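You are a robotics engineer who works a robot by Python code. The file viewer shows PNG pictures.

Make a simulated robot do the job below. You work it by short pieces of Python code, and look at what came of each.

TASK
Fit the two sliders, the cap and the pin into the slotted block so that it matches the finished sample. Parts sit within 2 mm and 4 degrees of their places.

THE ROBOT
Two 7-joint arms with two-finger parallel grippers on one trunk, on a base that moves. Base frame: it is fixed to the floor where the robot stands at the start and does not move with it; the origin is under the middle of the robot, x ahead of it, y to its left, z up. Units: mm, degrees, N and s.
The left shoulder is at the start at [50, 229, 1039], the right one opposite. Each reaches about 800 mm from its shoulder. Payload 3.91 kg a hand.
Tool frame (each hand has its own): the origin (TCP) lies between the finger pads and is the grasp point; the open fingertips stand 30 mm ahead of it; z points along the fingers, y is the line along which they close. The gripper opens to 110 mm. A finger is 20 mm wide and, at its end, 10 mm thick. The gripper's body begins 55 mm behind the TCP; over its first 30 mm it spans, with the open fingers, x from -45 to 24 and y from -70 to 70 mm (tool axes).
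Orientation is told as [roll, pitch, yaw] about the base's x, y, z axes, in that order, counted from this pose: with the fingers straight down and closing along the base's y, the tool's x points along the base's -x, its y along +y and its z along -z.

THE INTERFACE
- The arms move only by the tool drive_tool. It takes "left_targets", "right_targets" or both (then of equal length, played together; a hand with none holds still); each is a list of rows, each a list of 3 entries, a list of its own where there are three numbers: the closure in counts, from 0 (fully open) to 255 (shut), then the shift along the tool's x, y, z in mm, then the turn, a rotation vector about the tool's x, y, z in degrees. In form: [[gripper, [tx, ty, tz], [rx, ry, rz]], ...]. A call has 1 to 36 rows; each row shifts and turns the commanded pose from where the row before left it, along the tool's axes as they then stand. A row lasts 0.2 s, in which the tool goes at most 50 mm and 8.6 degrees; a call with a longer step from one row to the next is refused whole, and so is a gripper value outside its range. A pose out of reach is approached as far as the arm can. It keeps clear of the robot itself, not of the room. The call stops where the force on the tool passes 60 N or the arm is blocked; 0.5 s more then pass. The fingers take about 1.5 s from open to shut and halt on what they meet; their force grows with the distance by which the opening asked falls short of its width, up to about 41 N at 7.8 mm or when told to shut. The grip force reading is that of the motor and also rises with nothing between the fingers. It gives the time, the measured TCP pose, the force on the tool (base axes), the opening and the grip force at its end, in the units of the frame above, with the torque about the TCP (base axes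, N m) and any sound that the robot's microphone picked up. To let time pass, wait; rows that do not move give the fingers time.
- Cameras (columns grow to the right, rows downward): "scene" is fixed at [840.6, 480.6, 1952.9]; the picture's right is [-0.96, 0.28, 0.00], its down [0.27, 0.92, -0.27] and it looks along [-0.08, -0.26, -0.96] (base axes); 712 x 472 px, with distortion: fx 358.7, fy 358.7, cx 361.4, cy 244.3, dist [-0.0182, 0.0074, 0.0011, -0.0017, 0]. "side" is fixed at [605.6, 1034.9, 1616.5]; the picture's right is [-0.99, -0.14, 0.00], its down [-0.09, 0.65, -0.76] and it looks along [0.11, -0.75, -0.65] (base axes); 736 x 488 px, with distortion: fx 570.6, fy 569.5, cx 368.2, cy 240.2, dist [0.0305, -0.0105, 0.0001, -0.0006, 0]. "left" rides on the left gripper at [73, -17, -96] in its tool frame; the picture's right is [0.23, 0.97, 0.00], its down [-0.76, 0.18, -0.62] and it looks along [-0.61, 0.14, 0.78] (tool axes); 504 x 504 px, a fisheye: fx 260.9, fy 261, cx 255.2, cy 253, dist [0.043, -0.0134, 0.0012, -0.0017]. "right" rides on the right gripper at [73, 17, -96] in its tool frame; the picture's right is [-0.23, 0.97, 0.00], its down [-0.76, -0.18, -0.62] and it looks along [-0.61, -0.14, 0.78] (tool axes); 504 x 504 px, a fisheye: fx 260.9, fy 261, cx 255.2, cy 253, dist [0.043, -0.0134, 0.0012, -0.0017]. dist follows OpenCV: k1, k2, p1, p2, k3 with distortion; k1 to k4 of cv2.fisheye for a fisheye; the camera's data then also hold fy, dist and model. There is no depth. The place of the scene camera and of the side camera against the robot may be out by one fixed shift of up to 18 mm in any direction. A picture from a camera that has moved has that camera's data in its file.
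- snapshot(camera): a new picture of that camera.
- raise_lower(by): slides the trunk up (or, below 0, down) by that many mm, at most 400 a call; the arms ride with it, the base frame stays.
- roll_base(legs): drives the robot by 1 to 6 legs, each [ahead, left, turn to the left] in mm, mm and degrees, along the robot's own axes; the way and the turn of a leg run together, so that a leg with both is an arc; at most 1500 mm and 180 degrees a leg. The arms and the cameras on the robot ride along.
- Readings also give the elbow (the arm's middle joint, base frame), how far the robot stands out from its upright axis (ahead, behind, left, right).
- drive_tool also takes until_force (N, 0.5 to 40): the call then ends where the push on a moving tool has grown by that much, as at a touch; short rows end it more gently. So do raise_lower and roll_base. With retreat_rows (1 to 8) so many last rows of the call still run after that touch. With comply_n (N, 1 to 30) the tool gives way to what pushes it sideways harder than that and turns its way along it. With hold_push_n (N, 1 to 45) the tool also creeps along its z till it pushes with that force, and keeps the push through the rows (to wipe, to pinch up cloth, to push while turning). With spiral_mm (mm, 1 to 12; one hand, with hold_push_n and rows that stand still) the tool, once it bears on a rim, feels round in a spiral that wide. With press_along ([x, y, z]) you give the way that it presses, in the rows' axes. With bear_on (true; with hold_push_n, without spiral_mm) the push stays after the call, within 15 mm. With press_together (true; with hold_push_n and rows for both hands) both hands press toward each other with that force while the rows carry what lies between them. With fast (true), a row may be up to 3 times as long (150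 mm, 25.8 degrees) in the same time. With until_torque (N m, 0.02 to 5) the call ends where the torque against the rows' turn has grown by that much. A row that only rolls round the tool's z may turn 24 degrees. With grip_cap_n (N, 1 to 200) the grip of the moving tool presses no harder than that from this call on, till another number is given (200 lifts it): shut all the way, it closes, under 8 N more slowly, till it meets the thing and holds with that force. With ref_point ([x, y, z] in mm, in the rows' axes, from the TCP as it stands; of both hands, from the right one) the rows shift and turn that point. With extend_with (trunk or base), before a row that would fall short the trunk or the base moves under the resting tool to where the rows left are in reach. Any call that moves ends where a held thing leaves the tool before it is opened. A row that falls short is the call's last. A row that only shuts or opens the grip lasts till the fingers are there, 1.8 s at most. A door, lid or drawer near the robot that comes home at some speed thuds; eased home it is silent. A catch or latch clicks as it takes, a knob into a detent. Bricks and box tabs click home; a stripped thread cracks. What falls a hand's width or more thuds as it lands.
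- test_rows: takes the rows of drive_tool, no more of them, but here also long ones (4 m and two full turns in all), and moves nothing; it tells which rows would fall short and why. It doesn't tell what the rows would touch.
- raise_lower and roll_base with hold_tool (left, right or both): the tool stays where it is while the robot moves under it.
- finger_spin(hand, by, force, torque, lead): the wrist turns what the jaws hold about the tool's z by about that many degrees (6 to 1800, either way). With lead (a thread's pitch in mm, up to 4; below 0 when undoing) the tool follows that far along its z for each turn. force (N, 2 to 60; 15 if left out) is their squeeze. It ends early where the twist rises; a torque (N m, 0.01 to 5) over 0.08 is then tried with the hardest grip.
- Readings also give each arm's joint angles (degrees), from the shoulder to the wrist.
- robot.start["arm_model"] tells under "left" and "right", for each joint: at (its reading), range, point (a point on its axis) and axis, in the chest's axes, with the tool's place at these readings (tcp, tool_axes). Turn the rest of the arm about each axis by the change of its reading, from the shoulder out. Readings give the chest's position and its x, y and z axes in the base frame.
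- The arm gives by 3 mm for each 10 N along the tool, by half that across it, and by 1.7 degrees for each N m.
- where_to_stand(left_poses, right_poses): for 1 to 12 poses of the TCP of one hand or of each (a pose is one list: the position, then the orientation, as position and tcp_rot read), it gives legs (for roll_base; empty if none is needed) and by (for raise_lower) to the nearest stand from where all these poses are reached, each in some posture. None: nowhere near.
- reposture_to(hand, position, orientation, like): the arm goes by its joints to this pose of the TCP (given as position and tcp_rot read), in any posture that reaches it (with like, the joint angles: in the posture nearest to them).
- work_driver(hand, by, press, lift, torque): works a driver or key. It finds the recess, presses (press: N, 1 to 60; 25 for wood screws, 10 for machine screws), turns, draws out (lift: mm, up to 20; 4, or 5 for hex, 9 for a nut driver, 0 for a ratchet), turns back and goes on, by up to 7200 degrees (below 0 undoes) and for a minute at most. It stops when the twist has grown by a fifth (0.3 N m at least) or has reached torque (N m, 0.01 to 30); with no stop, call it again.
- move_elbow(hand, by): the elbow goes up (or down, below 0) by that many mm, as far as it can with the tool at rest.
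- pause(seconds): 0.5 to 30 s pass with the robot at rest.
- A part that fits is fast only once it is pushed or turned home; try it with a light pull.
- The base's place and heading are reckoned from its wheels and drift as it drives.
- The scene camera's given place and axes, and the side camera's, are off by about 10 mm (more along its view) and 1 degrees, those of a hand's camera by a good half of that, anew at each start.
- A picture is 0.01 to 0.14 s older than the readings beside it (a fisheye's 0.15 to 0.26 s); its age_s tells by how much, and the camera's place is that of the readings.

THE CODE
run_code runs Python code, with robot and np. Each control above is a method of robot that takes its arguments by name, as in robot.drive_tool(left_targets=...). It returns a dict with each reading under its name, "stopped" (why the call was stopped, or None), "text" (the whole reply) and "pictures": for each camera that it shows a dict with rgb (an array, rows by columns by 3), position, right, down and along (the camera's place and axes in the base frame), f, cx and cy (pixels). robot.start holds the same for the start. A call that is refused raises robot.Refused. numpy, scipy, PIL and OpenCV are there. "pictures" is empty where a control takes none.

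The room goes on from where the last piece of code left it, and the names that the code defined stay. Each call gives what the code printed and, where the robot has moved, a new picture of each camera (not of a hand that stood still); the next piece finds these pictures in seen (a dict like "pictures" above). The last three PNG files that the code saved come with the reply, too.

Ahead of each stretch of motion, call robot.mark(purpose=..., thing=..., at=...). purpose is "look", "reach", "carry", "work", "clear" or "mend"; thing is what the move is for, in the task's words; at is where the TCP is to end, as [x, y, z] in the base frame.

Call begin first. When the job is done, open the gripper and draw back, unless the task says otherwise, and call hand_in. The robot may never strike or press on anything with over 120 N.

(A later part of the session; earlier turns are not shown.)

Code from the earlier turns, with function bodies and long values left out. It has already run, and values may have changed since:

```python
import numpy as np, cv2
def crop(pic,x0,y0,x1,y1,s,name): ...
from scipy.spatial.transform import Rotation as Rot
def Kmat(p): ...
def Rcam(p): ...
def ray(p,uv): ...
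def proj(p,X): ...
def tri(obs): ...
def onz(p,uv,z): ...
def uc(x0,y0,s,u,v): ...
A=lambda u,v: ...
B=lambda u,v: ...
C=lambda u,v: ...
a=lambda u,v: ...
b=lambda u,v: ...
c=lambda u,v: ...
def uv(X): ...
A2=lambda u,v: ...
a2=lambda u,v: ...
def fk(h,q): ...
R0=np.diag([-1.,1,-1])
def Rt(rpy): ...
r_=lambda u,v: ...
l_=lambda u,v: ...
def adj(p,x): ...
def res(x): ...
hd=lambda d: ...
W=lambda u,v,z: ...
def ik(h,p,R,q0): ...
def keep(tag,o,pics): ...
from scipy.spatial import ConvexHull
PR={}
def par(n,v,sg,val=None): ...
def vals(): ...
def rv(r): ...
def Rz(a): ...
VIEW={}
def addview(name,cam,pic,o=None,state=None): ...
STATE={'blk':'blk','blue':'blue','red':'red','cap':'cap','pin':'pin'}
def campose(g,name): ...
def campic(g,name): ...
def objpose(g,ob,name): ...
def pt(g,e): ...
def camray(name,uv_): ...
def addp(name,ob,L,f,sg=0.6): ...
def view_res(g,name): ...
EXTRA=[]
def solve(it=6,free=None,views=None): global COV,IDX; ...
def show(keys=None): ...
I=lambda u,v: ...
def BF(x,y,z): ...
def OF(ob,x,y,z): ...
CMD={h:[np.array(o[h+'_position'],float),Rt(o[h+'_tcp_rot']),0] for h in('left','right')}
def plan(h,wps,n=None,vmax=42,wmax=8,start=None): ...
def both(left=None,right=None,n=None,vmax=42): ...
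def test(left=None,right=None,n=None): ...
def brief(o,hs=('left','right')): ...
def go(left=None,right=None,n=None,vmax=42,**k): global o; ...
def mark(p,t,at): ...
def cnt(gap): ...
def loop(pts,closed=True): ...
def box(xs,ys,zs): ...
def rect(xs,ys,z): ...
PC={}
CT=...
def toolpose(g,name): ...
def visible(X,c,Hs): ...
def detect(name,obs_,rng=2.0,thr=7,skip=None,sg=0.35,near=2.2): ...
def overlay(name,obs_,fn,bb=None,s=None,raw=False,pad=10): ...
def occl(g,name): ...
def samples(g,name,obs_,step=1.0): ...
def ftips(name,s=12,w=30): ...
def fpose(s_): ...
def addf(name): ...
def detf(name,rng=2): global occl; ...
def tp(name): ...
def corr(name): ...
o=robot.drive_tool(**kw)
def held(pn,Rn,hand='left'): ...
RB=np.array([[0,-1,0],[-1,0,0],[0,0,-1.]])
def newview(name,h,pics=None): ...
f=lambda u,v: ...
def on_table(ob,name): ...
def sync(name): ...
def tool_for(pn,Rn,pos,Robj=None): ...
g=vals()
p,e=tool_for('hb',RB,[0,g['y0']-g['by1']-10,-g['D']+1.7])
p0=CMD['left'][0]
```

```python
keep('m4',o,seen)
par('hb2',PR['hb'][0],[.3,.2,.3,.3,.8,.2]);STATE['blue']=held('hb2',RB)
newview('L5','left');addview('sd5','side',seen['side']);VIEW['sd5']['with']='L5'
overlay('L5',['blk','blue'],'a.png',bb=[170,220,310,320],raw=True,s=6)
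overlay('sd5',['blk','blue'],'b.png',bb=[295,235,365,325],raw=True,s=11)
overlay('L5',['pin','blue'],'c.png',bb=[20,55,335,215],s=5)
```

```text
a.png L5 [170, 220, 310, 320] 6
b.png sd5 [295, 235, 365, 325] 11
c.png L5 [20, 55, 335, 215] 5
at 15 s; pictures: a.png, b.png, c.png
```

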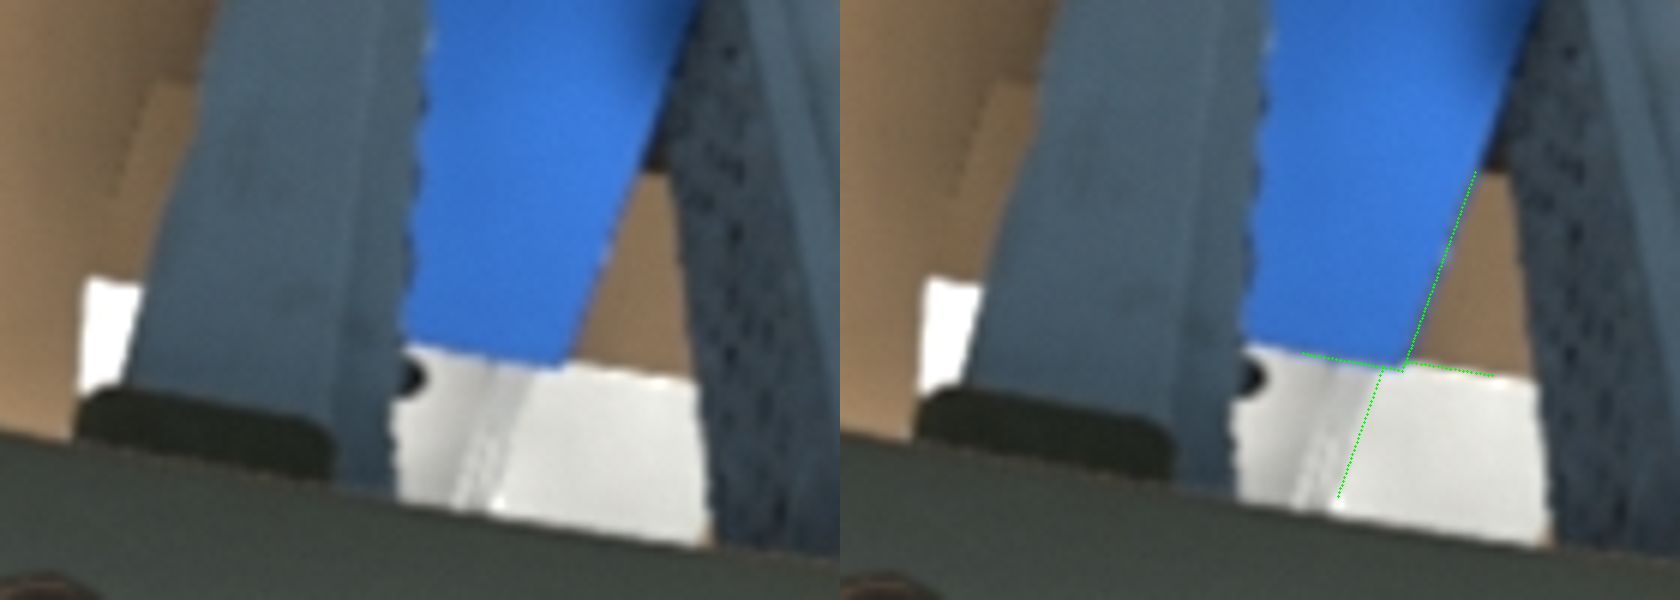

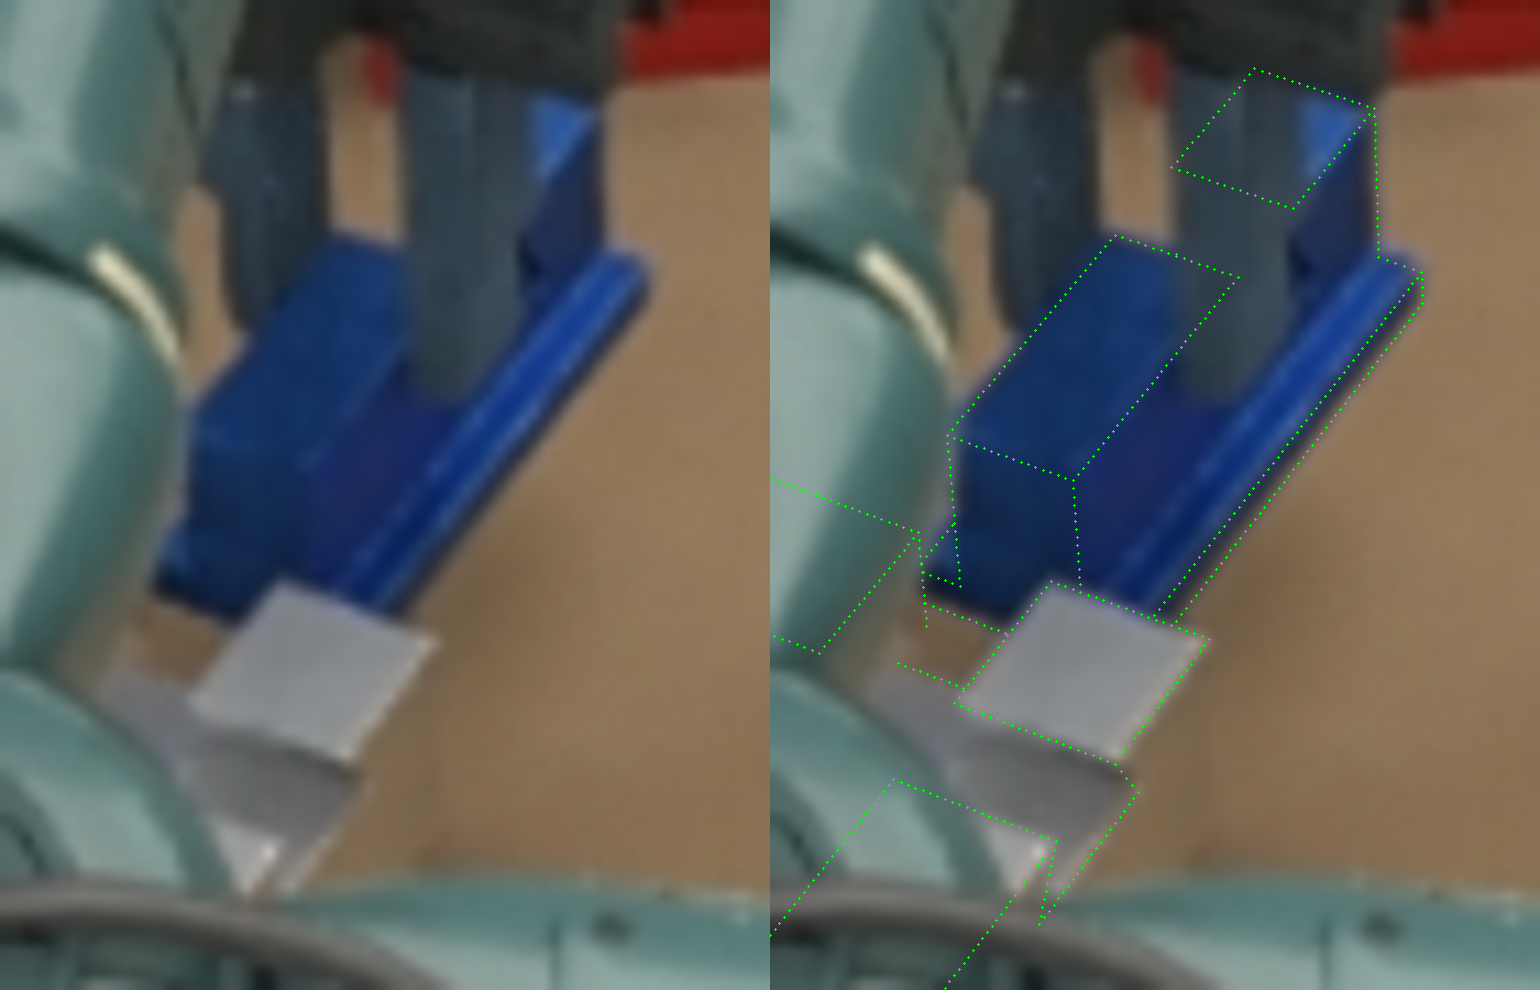

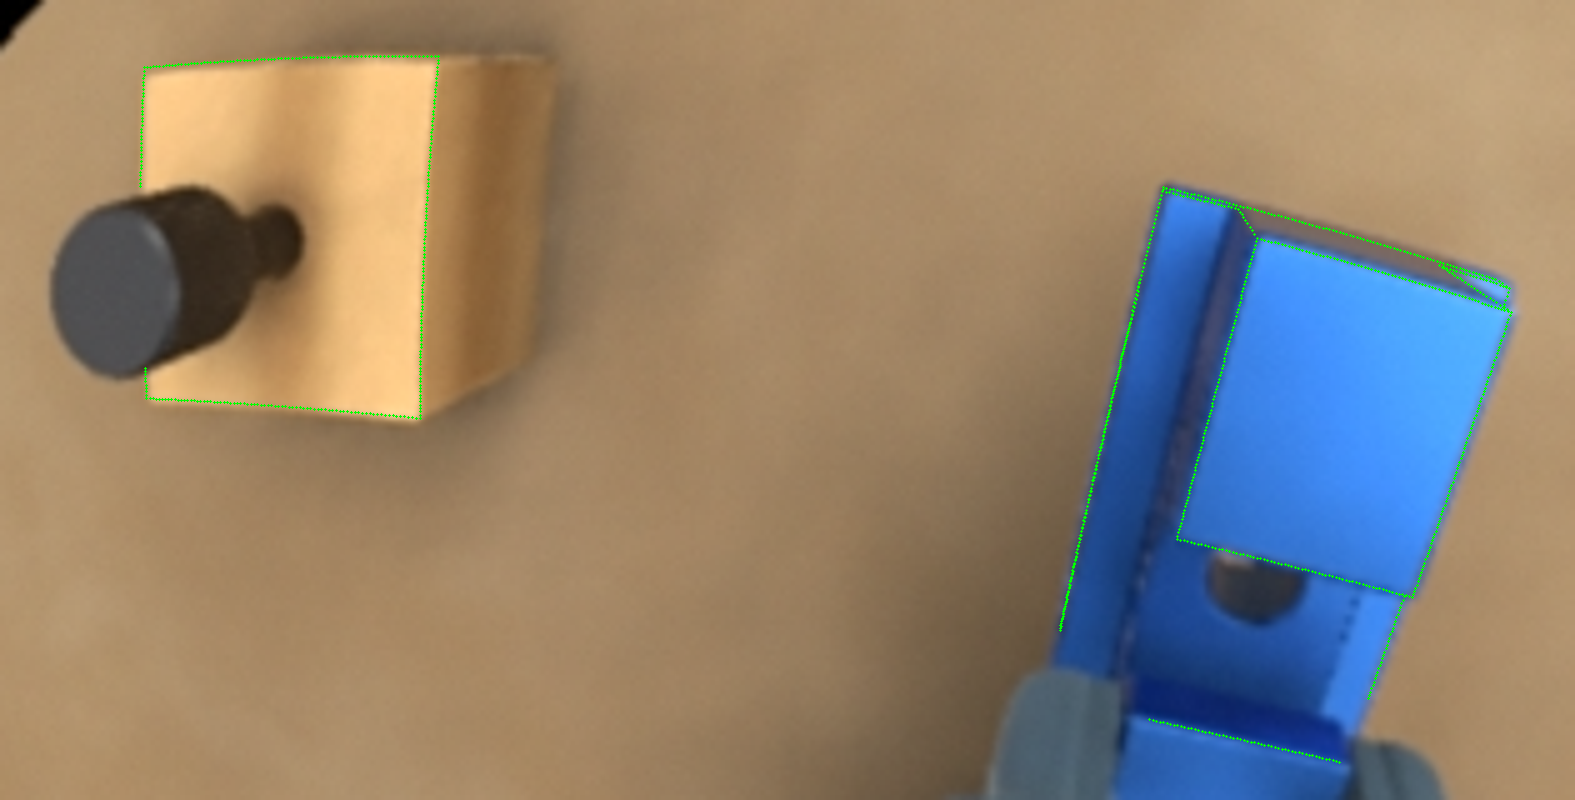

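```python
def occl(g,name):
    Hs=[]
    for ob in PC:
        if VIEW[name]['state'].get(ob) is None: continue
        R,t=objpose(g,ob,name)
        for p_ in PC[ob]: Hs.append(ConvexHull(np.array([R@pt(g,e)+t for e in p_])).equations)
    for nm in {name,VIEW[name].get('with',name)}:
        v=VIEW[nm]
        if v['cam'] in CT:
            R,t=toolpose(g,nm);gp=v['o'][v['cam']+'_finger_gap']/2;bx=[]
            for s_ in(-1,1): bx+=[([-11.5,11.5],[s_*(gp-.5),s_*(gp+11)],[-55,31.5]),([-11.5,11.5],[s_*(gp-.5),s_*(gp+14.5)],[-55,4])]
            if nm!=name: bx+=[([-47,26],[-72,72],[-150,-53])]
            for xs,ys,zs in bx: Hs.append(ConvexHull(np.array([R@np.array([x,y,z])+t for x in xs for y in ys for z in zs])).equations)
    return Hs
def rel(ob,name):
    def f(g):
        Rb,tb=objpose(g,'blk',name);R,t=objpose(g,ob,name);return np.r_[Rb.T@(t-tb),np.degrees(Rot.from_matrix(Rb.T@R).as_rotvec())]
    g=vals();r0=f(g);J=np.zeros((6,len(COV)))
    for k in IDX:
        for j in range(len(PR[k][0])):
            g2=dict(g);v=PR[k][0].copy();v[j]+=1e-3;g2[k]=v[0] if len(v)==1 else v;J[:,IDX[k].start+j]=(f(g2)-r0)/1e-3
    print(ob,'in block',r0,'+-',np.sqrt(np.diag(J@COV@J.T)));return r0
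PR['hb2'][2][:]=10;EXTRA.append(lambda g:(g['hb2']-g['hb'])/np.array([.3,.2,.2,.3,.5,.2]))
inb=lambda u,*bs:any(b[0]<=u[0]<=b[2] and b[1]<=u[1]<=b[3] for b in bs)
addp('L5','pin',{'0,0,pz':(116,292)},lambda u,v:uc(20,55,5,u,v))
addp('L5','blk',{'a,y0,0':(85,274)},lambda u,v:uc(170,220,6,u,v),.4)
for k in range(2):
    detect('L5',['blk','blue','pin'],rng=2-.5*k,thr=6,near=1.8,skip=lambda ob,e0,e1,u:inb(u,[175,283,228,310]))
    detect('sd5',['blk','blue'],rng=1.2,skip=lambda ob,e0,e1,u:not inb(u,[312,235,365,304],[308,287,320,293]))
    c_=solve(3)
print(c_);show(['blk','hb2','zt','bh','D','bH','sw','bw','n_L5','left'])
r=rel('blue','L5');print(tp('L5'),corr('L5'))
overlay('L5',['blk','blue'],'a.png',bb=[170,220,310,320],s=10)
overlay('sd5',['blk','blue'],'b.png',bb=[295,235,365,325],s=11)
```

```text
{'sc0': (130, 0.32), 'sd0': (411, 0.46), 'L1': (578, 0.56), 'R1': (576, 0.63), 'L2': (477, 0.49), 'R2': (187, 0.37), 'L3': (520, 0.42), 'L4': (511, 0.45), 'L5': (418, 0.56), 'sd5': (39, 0.86), 'x0': (3, 0.62), 'x1': (1, 0.1), 'x2': (6, 0.82)}
blk [820.24 391.18 -18.32] [0.47 0.47 0.09]
hb2 [19.82  0.09 62.3   0.06 -0.06  0.13] [0.31 0.26 0.5  0.15 0.11 0.09]
n_L5 [-0.19  0.02  0.19 -0.13 -0.1  -0.08] [0.42 0.42 0.38 0.11 0.11 0.09]
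left [-4.27  1.74  5.2  -0.06  0.36 -0.42] [0.29 0.32 0.42 0.09 0.08 0.04]
zt 848.46(0.65)  bh 80.38(0.40)  D 32.16(0.18)  bH 40.63(0.25)  sw 11.96(0.04)  bw 11.35(0.03)  
blue in block [  -0.22 -111.66  -27.01   -0.51    0.11   -0.38] +- [0.15 0.25 0.28 0.15 0.17 0.1 ]
(array([791.68, 304.53, 963.93]), array([ 0.16,  0.56, 71.42])) (array([-0.02,  0.51, -2.76]), array([-0.05, -0.12,  0.32]))
a.png L5 [170, 220, 310, 320] 10
b.png sd5 [295, 235, 365, 325] 11
at 15 s; pictures: a.png, b.png
```

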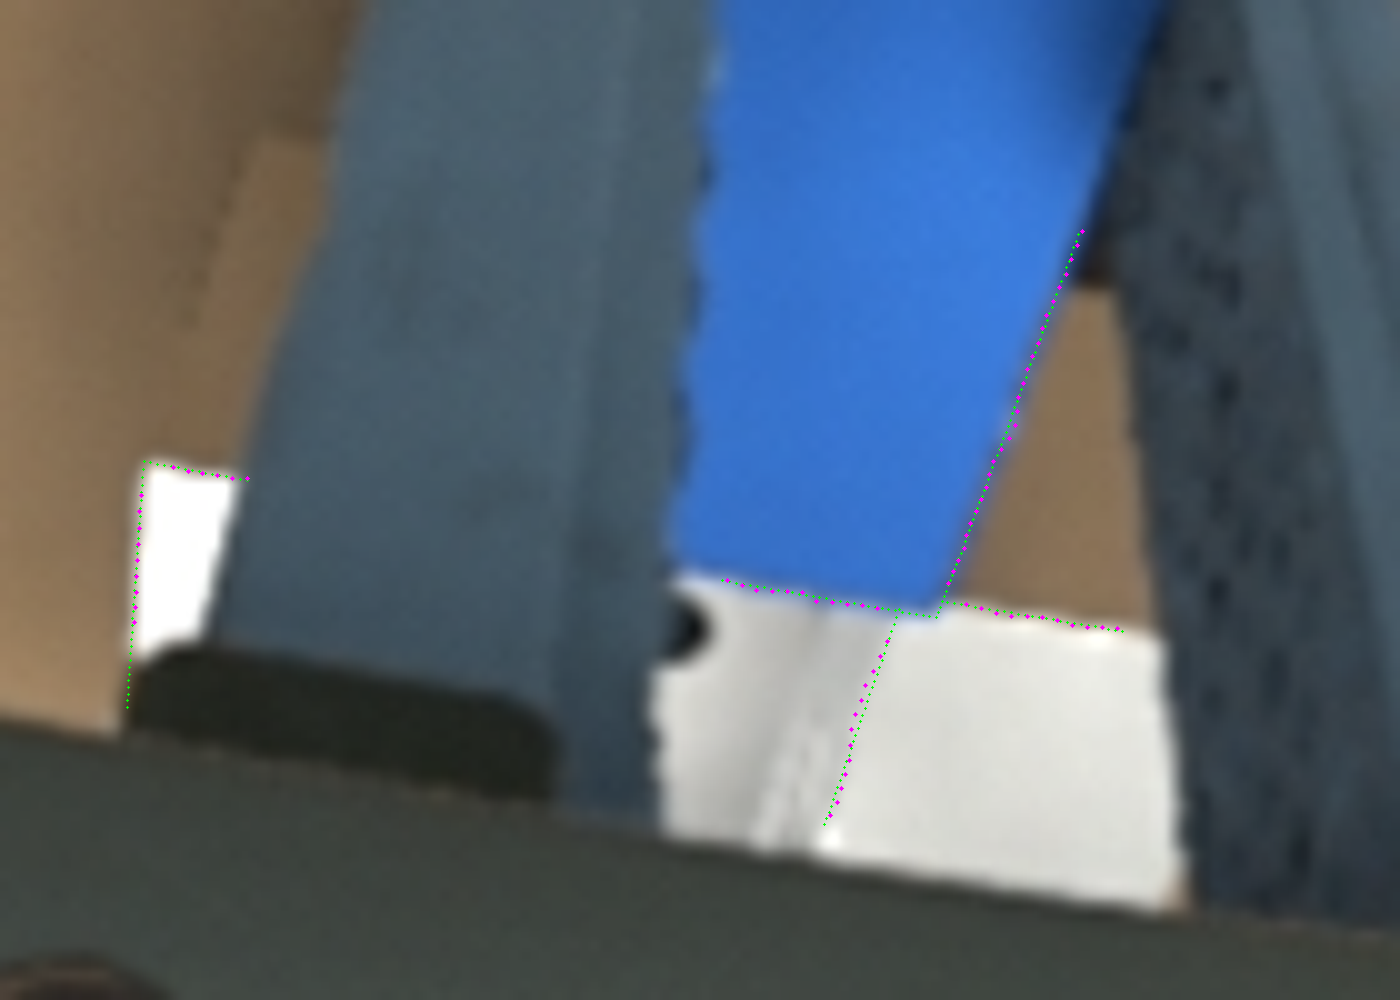

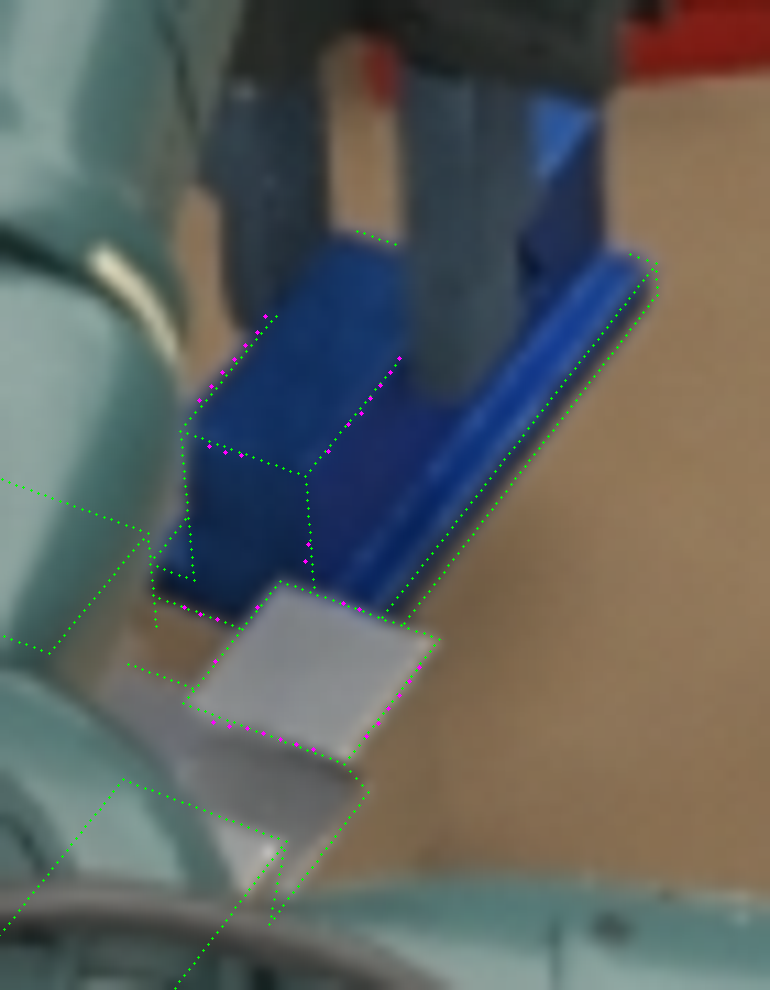

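```python
c4=VIEW['L4']['cmd'];Rs=Rt([0.04,0.42,107.7]);ts_=np.array([700.67,32.39,911.15])
M=c4[1]@Rs.T;CMD['left']=[c4[0]+M@(CMD['left'][0]-ts_),M@CMD['left'][1],255];VIEW['L5']['cmd']=[CMD['left'][0].copy(),CMD['left'][1].copy()]
dp,de=corr('L5');print(CMD['left'][0],dp,de)
g=vals()
def bt(y,z=1.6,x=0):
    p,e=tool_for('hb2',RB,[x,y,-g['D']+z]);return (p+dp,e+de)
mark('work','blue slider',bt(0)[0])
go([bt(-105),bt(-90)],n=8,until_force=4)
```

```text
[790.69 304.74 963.53] [-0.99  0.21 -0.4 ] [ 0.17 -0.48  0.12]
aim left [797.3  324.8  960.15]
t 17.1 stopped stopped in row 7 (left hand): the force on the tool changed by as much as was asked; the commanded pose now lies on the row's line, as far along as the tool got chest z 1039.0
left [795.1, 316.1, 959.8] [0.2, -0.1, 72.1] F [0.8, 0.3, -4.5] T [-0.04, -0.02, -0.05] gap 23.2 40.9 [98.4, 31.7, -79.9, 104.1, -79.2, 102.5, -15.8]
left joints allow a turn about the tool's z of: [150.0, -190.0]
stopped in row 7 (left hand): the force on the tool changed by as much as was asked; the commanded pose now lies on the row's line, as far along as the tool got
at 17 s; pictures: scene, left, side
```

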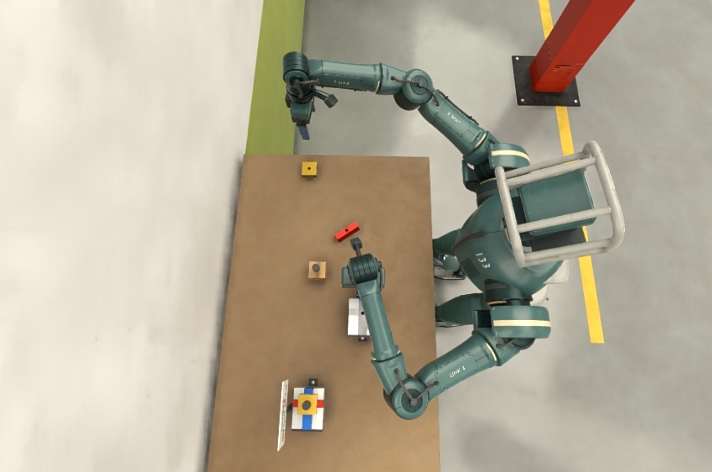

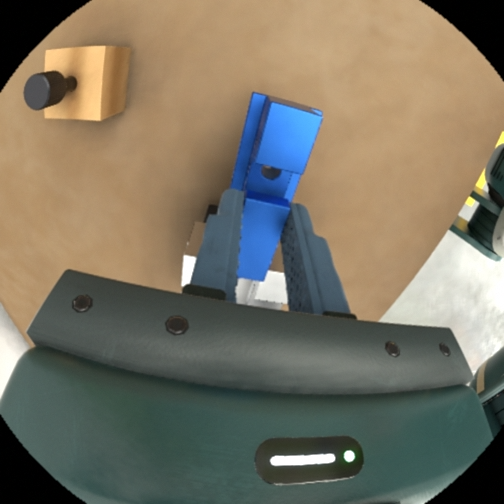

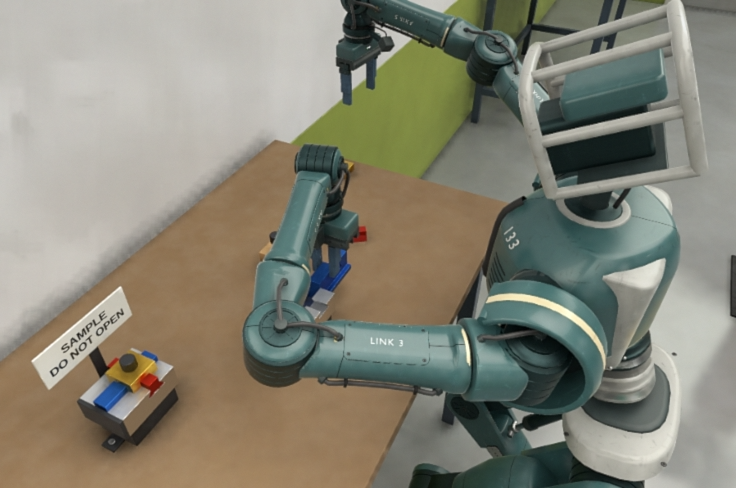

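```python
keep('m5',o,seen)
pa,ea=bt(-105);pb,eb=bt(-90);d=(pb-pa)/np.linalg.norm(pb-pa)
par('hb3',PR['hb2'][0],10);STATE['blue']=held('hb3',RB);EXTRA.append(lambda g:(g['hb3']-g['hb2'])/np.array([.3,.2,.2,.3,.5,.2]))
newview('L6','left');addview('sd6','side',seen['side']);VIEW['sd6']['with']='L6'
for k in range(2):
    detect('L6',['blk','blue','pin'],rng=2.5-k,thr=6,near=1.8,skip=lambda ob,e0,e1,u:inb(u,[175,283,228,310]))
    detect('sd6',['blk','blue'],rng=1.2,skip=lambda ob,e0,e1,u:not inb(u,[312,235,365,304]))
    c_=solve(3)
print(c_);show(['blk','hb2','hb3','zt','bh','D','bH','sw','bw','n_L6','left'])
r=rel('blue','L6');rel('blue','L5')
CMD['left']=[pa+d*((tp('L6')[0]+dp-pa)@d),Rt(ea),255];VIEW['L6']['cmd']=CMD['left'][:2]
print(tp('L6'),corr('L6'))
overlay('L6',['blk','blue'],'a.png',bb=[170,200,310,320],s=6,raw=True)
overlay('sd6',['blk','blue'],'b.png',bb=[295,235,365,325],s=11,raw=True)
o2=robot.pause(seconds=0.6);brief(o2,['left'])
```

```text
{'sc0': (130, 0.32), 'sd0': (411, 0.46), 'L1': (578, 0.56), 'R1': (576, 0.63), 'L2': (477, 0.49), 'R2': (187, 0.37), 'L3': (520, 0.42), 'L4': (511, 0.44), 'L5': (418, 0.56), 'sd5': (39, 0.86), 'L6': (436, 0.46), 'sd6': (38, 0.81), 'x0': (3, 0.69), 'x1': (1, 0.1), 'x2': (6, 0.77), 'x3': (6, 0.27)}
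blk [819.99 391.16 -18.28] [0.43 0.45 0.08]
hb2 [19.89  0.01 62.22  0.11 -0.05  0.12] [0.31 0.25 0.49 0.14 0.11 0.08]
hb3 [19.95 -0.03 62.13  0.21 -0.    0.08] [0.31 0.25 0.49 0.15 0.11 0.08]
n_L6 [ 0.76 -0.21 -0.76  0.04 -0.01 -0.25] [0.39 0.39 0.34 0.1  0.1  0.08]
left [-4.27  1.64  5.18 -0.1   0.35 -0.42] [0.29 0.31 0.42 0.09 0.07 0.04]
zt 848.61(0.64)  bh 80.40(0.39)  D 32.19(0.18)  bH 40.67(0.24)  sw 11.96(0.04)  bw 11.33(0.03)  
blue in block [ -0.25 -98.54 -31.56   0.29   0.05   0.05] +- [0.13 0.23 0.29 0.14 0.17 0.1 ]
blue in block [  -0.18 -111.69  -26.97   -0.52    0.06   -0.38] +- [0.14 0.24 0.28 0.15 0.16 0.1 ]
(array([795.19, 316.26, 959.69]), array([ 0.25, -0.29, 71.85])) (array([-0.68,  0.11,  0.46]), array([-0.03, -0.14,  0.08]))
a.png L6 [170, 200, 310, 320] 6
b.png sd6 [295, 235, 365, 325] 11
t 17.7 stopped None chest z 1039.0
left [795.1, 316.0, 959.8] [0.2, -0.1, 72.1] F [0.3, 0.6, -5.2] T [-0.04, -0.05, 0.0] gap 23.2 41.1 [98.4, 31.7, -79.9, 104.1, -79.2, 102.5, -15.8]
left_mean force: [0.5, 0.41, -4.15]
right_mean force: [0.07, 0.08, 0.09]
at 18 s; pictures: scene, side, a.png, b.png
```

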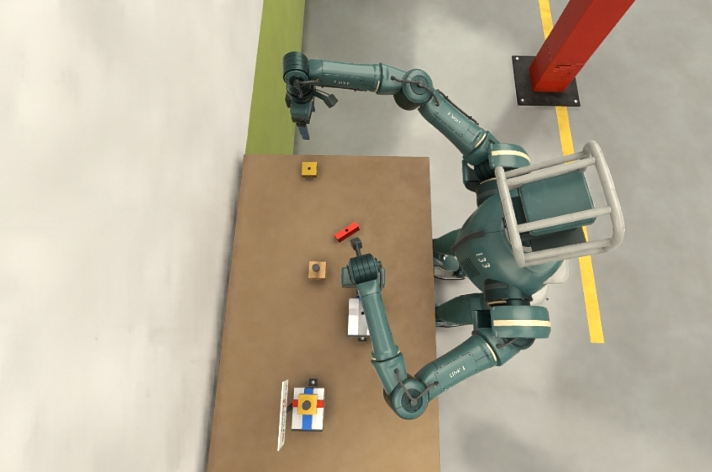

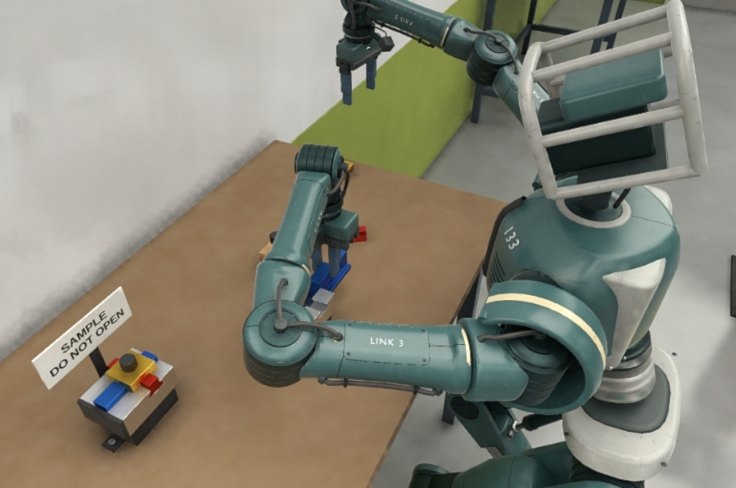

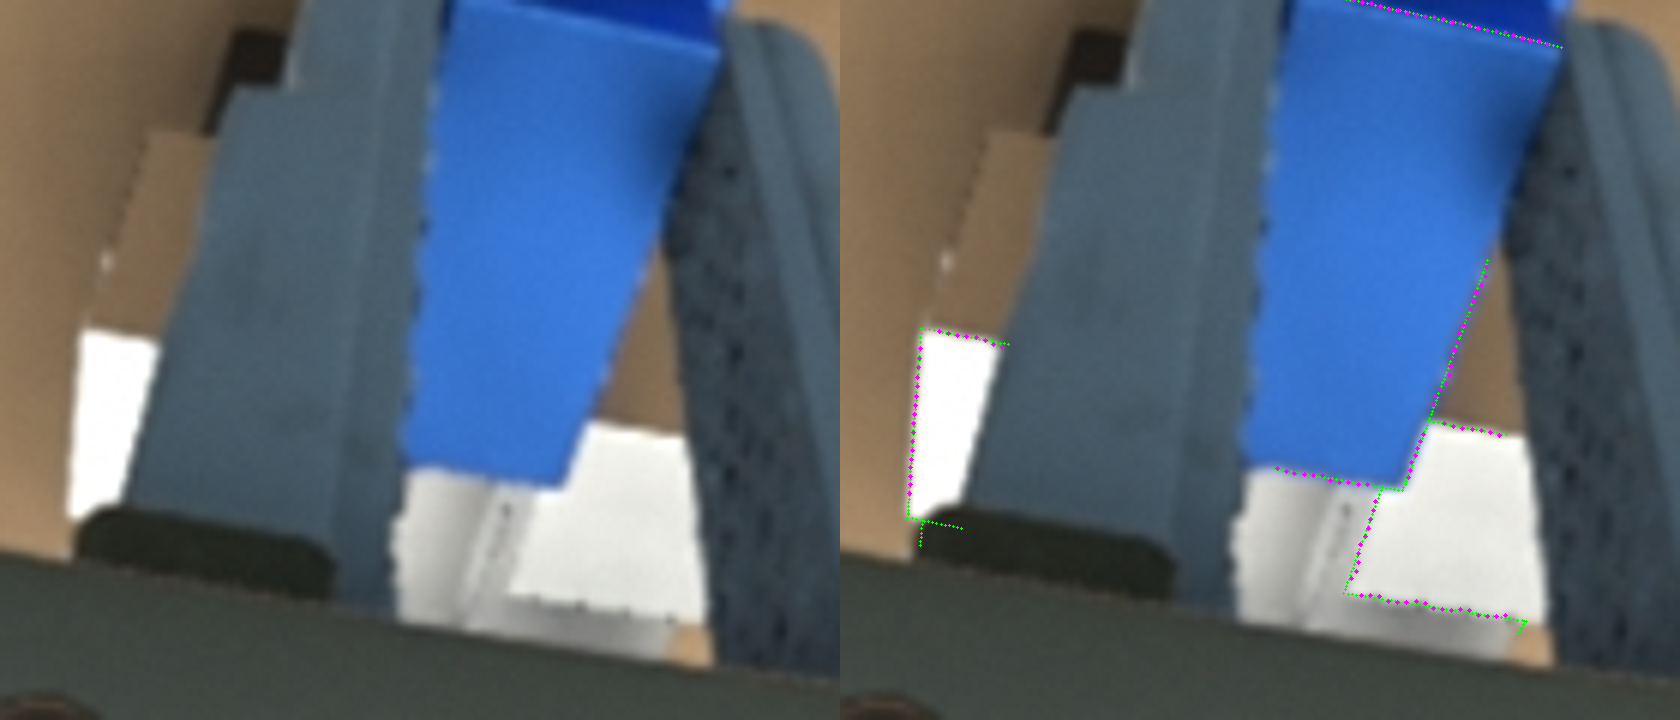

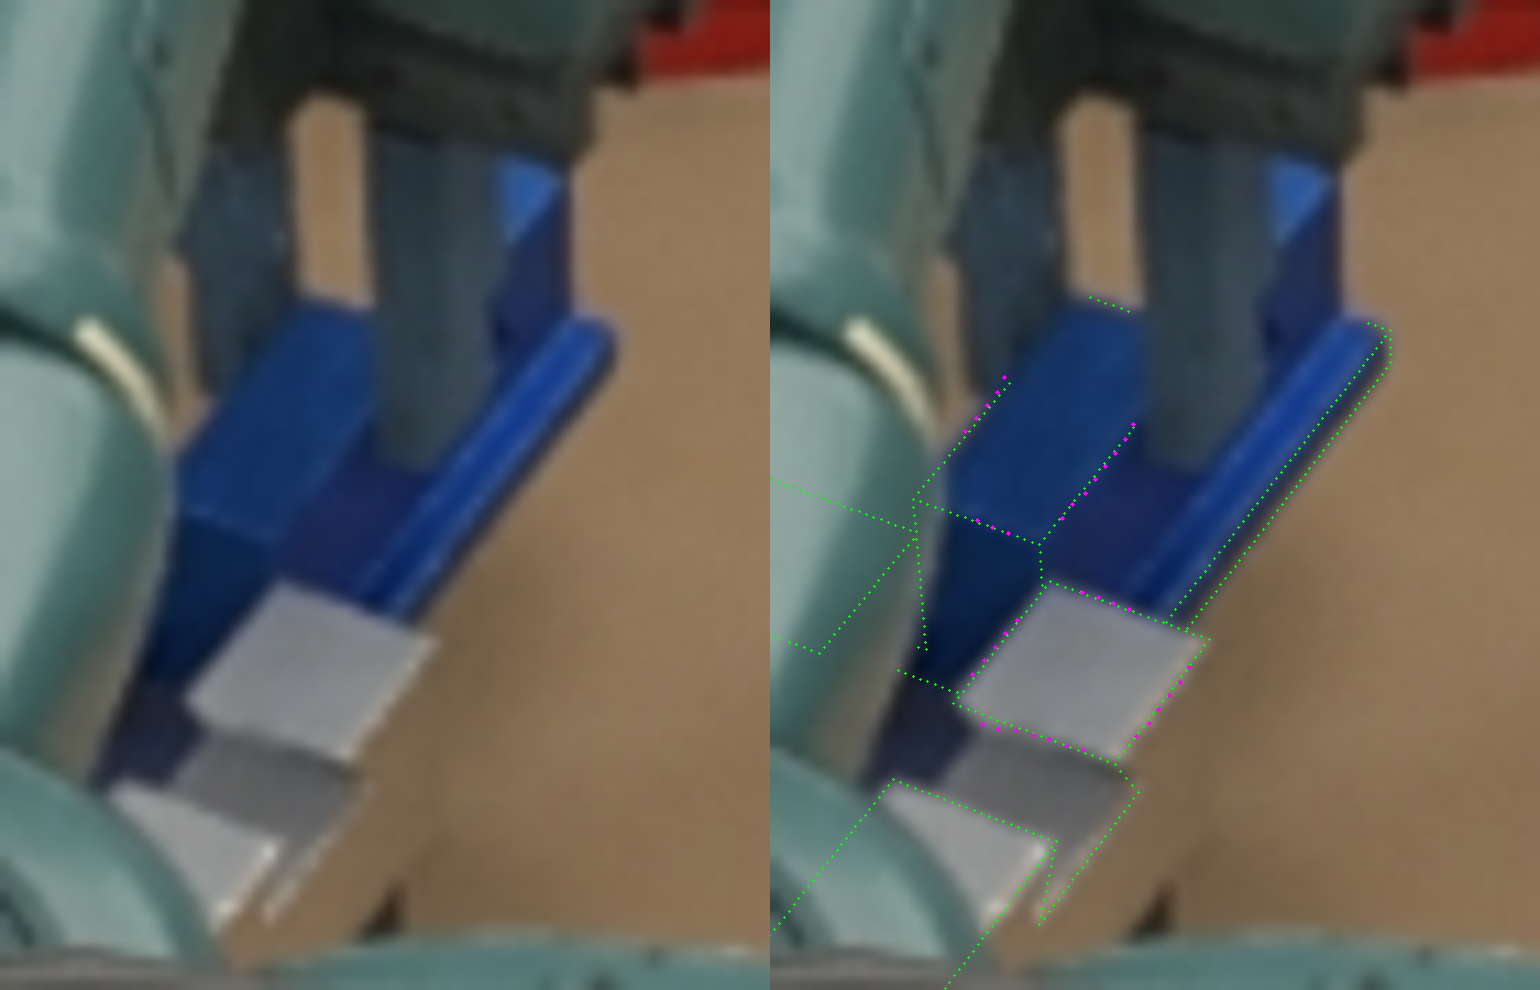

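```python
def eul(R): return Rot.from_matrix(R@R0.T).as_euler('xyz',degrees=True)
def dblk(h,d,r=(0,0,0),base=None):
    Rb=Rz(vals()['blk'][2]);c=base or CMD[h];return (c[0]+Rb@np.array(d,float),eul(rv(Rb@np.array(r,float))@c[1]))
def go(left=None,right=None,n=None,vmax=42,**k):
    global o
    kw,end=both(left,right,n,vmax);o=robot.drive_tool(**kw,**k)
    for h,e in end.items():
        if o['stopped']:
            p,R=CMD[h][:2];best=(1e9,);x=np.array(o[h+'_position'])
            for gq,t,r in kw[h+'_targets']:
                d=R@np.array(t);s=np.clip((x-p)@d/max(d@d,1e-9),0,1);q=p+s*d
                if np.linalg.norm(q-x)<best[0]:best=(np.linalg.norm(q-x),q,R@rv(np.array(r)*s),gq)
                p,R=p+d,R@rv(r)
            CMD[h]=list(best[1:])
        else: CMD[h]=e
        print('aim',h,e[0],'cmd',CMD[h][0]);Rb=Rz(vals()['blk'][2]);print(' in block axes: pos',Rb.T@(np.array(o[h+'_position'])-BF(0,0,0)),'F',Rb.T@o[h+'_contact_force'],'T',Rb.T@o[h+'_ft_torque'])
    brief(o,end);return o
go([dblk('left',[.1,4,-.2],[-.4,0,0]),dblk('left',[.2,42,-.2],[-.4,0,0])],n=12,until_force=7)
```

```text
aim left [807.87 356.18 959.95] cmd [807.87 356.18 959.95]
 in block axes: pos [ -0.1  -36.64  31.79] F [-0.42 -1.93 -2.1 ] T [-0.07 -0.05 -0.04]
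t 20.4 stopped None chest z 1038.9
left [808.4, 356.4, 960.8] [0.2, 0.1, 72.0] F [-1.0, -1.7, -2.1] T [-0.08, -0.03, -0.04] gap 23.2 41.2 [101.0, 39.4, -82.9, 106.8, -77.4, 100.9, -20.7]
left joints allow a turn about the tool's z of: [150.0, -200.0]
at 20 s; pictures: scene, left, side
```

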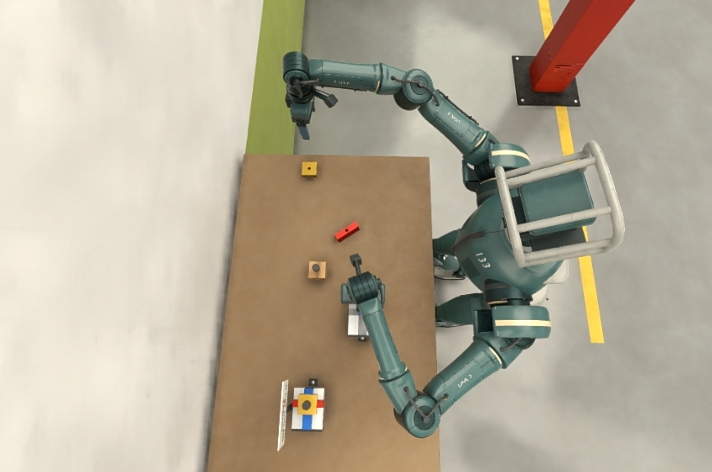

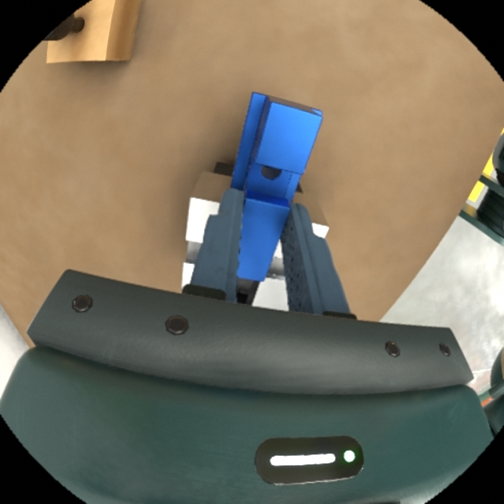

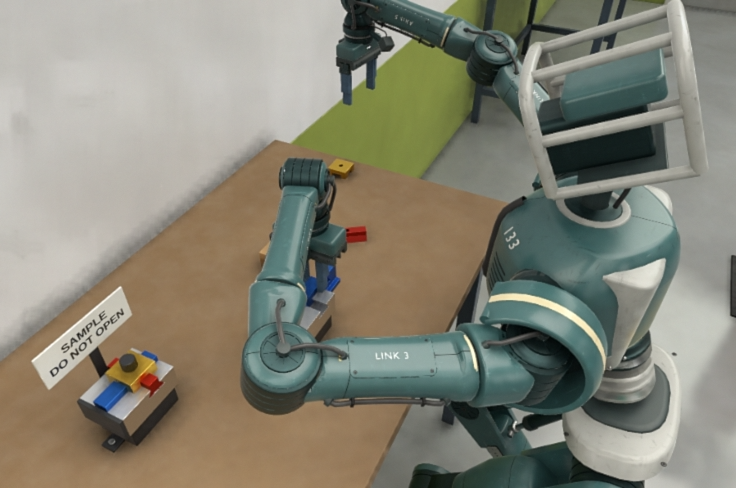

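```python
keep('m6',o,seen)
go([dblk('left',[0,57.6,0])],n=14,until_force=7)
```

```text
aim left [825.94 410.87 959.95] cmd [825.94 410.87 959.95]
 in block axes: pos [ 1.63 20.59 32.29] F [ 0.91 -2.12 -6.  ] T [-0.25 -0.04 -0.03]
t 23.5 stopped None chest z 1038.9
left [828.0, 410.2, 961.3] [0.1, 0.1, 72.0] F [0.2, -2.3, -6.0] T [-0.25, 0.04, -0.03] gap 23.3 41.1 [100.3, 48.6, -81.9, 108.9, -78.1, 102.5, -27.9]
left joints allow a turn about the tool's z of: [140.0, -200.0]
at 23 s; pictures: scene, left, side
```

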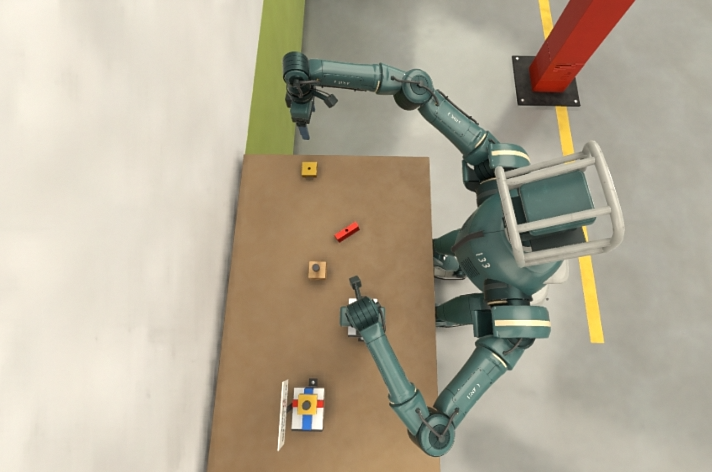

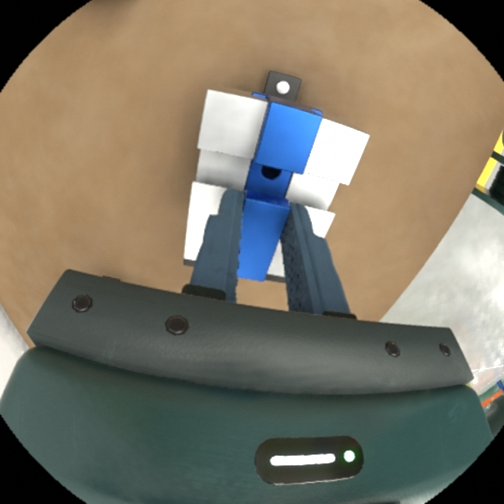

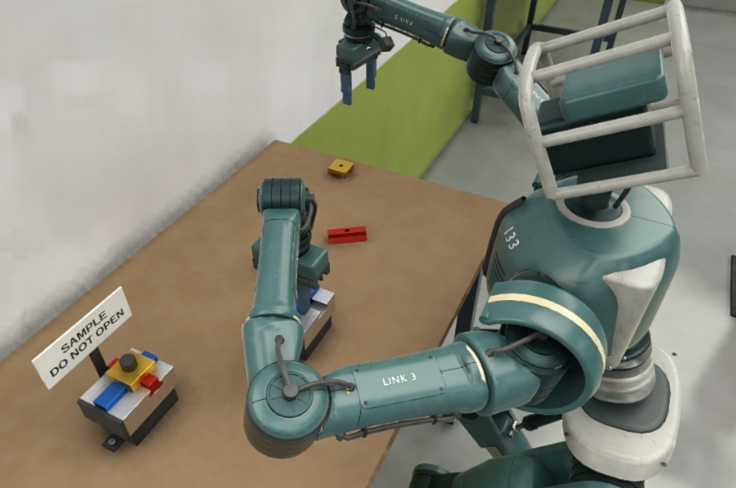

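```python
keep('m7',o,seen)
par('hb4',PR['hb3'][0],10);STATE['blue']=held('hb4',RB);EXTRA.append(lambda g:(g['hb4']-g['hb3'])/np.array([.3,.2,.2,.3,.5,.2]))
newview('L7','left')
for k in range(3):
    detect('L7',['blk','blue'],rng=3-.75*k,thr=6,near=1.8,skip=lambda ob,e0,e1,u:inb(u,[175,283,228,310]))
    c_=solve(3,free=['hb4','n_L7'],views=['L7'])
print(solve(2));show(['blk','hb3','hb4','zt','bh','D','bH','sw','bw','dw','nw','y0','y1','by0','by1','dd','n_L7','left'])
r=rel('blue','L7');print(tp('L7'),corr('L7'))
overlay('L7',['blk','blue'],'a.png',s=6);crop(seen['left'],185,75,380,225,8,'b.png')
```

```text
{'sc0': (130, 0.32), 'sd0': (411, 0.49), 'L1': (578, 0.59), 'R1': (576, 0.64), 'L2': (477, 0.45), 'R2': (187, 0.37), 'L3': (520, 0.42), 'L4': (511, 0.45), 'L5': (418, 0.55), 'sd5': (39, 0.91), 'L6': (436, 0.47), 'sd6': (38, 0.83), 'L7': (502, 1.12), 'x0': (3, 0.76), 'x1': (1, 0.07), 'x2': (6, 0.81), 'x3': (6, 0.28), 'x4': (6, 0.09)}
blk [820.57 391.07 -18.37] [0.39 0.41 0.08]
hb3 [19.95  0.07 62.23  0.24  0.08  0.17] [0.31 0.25 0.49 0.14 0.11 0.08]
hb4 [19.92  0.1  62.22  0.22  0.09  0.18] [0.32 0.29 0.5  0.24 0.15 0.08]
n_L7 [-1.33  0.69  1.46 -0.39 -0.36  0.07] [0.39 0.39 0.33 0.11 0.1  0.08]
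left [-3.98  1.95  5.27  0.02  0.26 -0.39] [0.28 0.3  0.41 0.08 0.07 0.04]
zt 848.42(0.62)  bh 80.32(0.38)  D 32.25(0.17)  bH 40.74(0.24)  sw 12.07(0.04)  bw 11.34(0.03)  dw 8.71(0.04)  nw 9.30(0.03)  y0 -38.14(0.08)  y1 62.68(0.14)  by0 -37.47(0.08)  by1 62.29(0.13)  dd 12.25(0.15)  
blue in block [  0.24  -0.87 -30.37  -0.49  -0.6    0.33] +- [0.17 0.16 0.3  0.17 0.25 0.07]
(array([826.47, 409.65, 960.44]), array([-0.38,  0.41, 72.13])) (array([-0.53,  1.23, -0.49]), array([ 0.6 , -0.43, -0.21]))
a.png L7 [173, 75, 380, 291] 6
at 23 s; pictures: a.png, b.png
```

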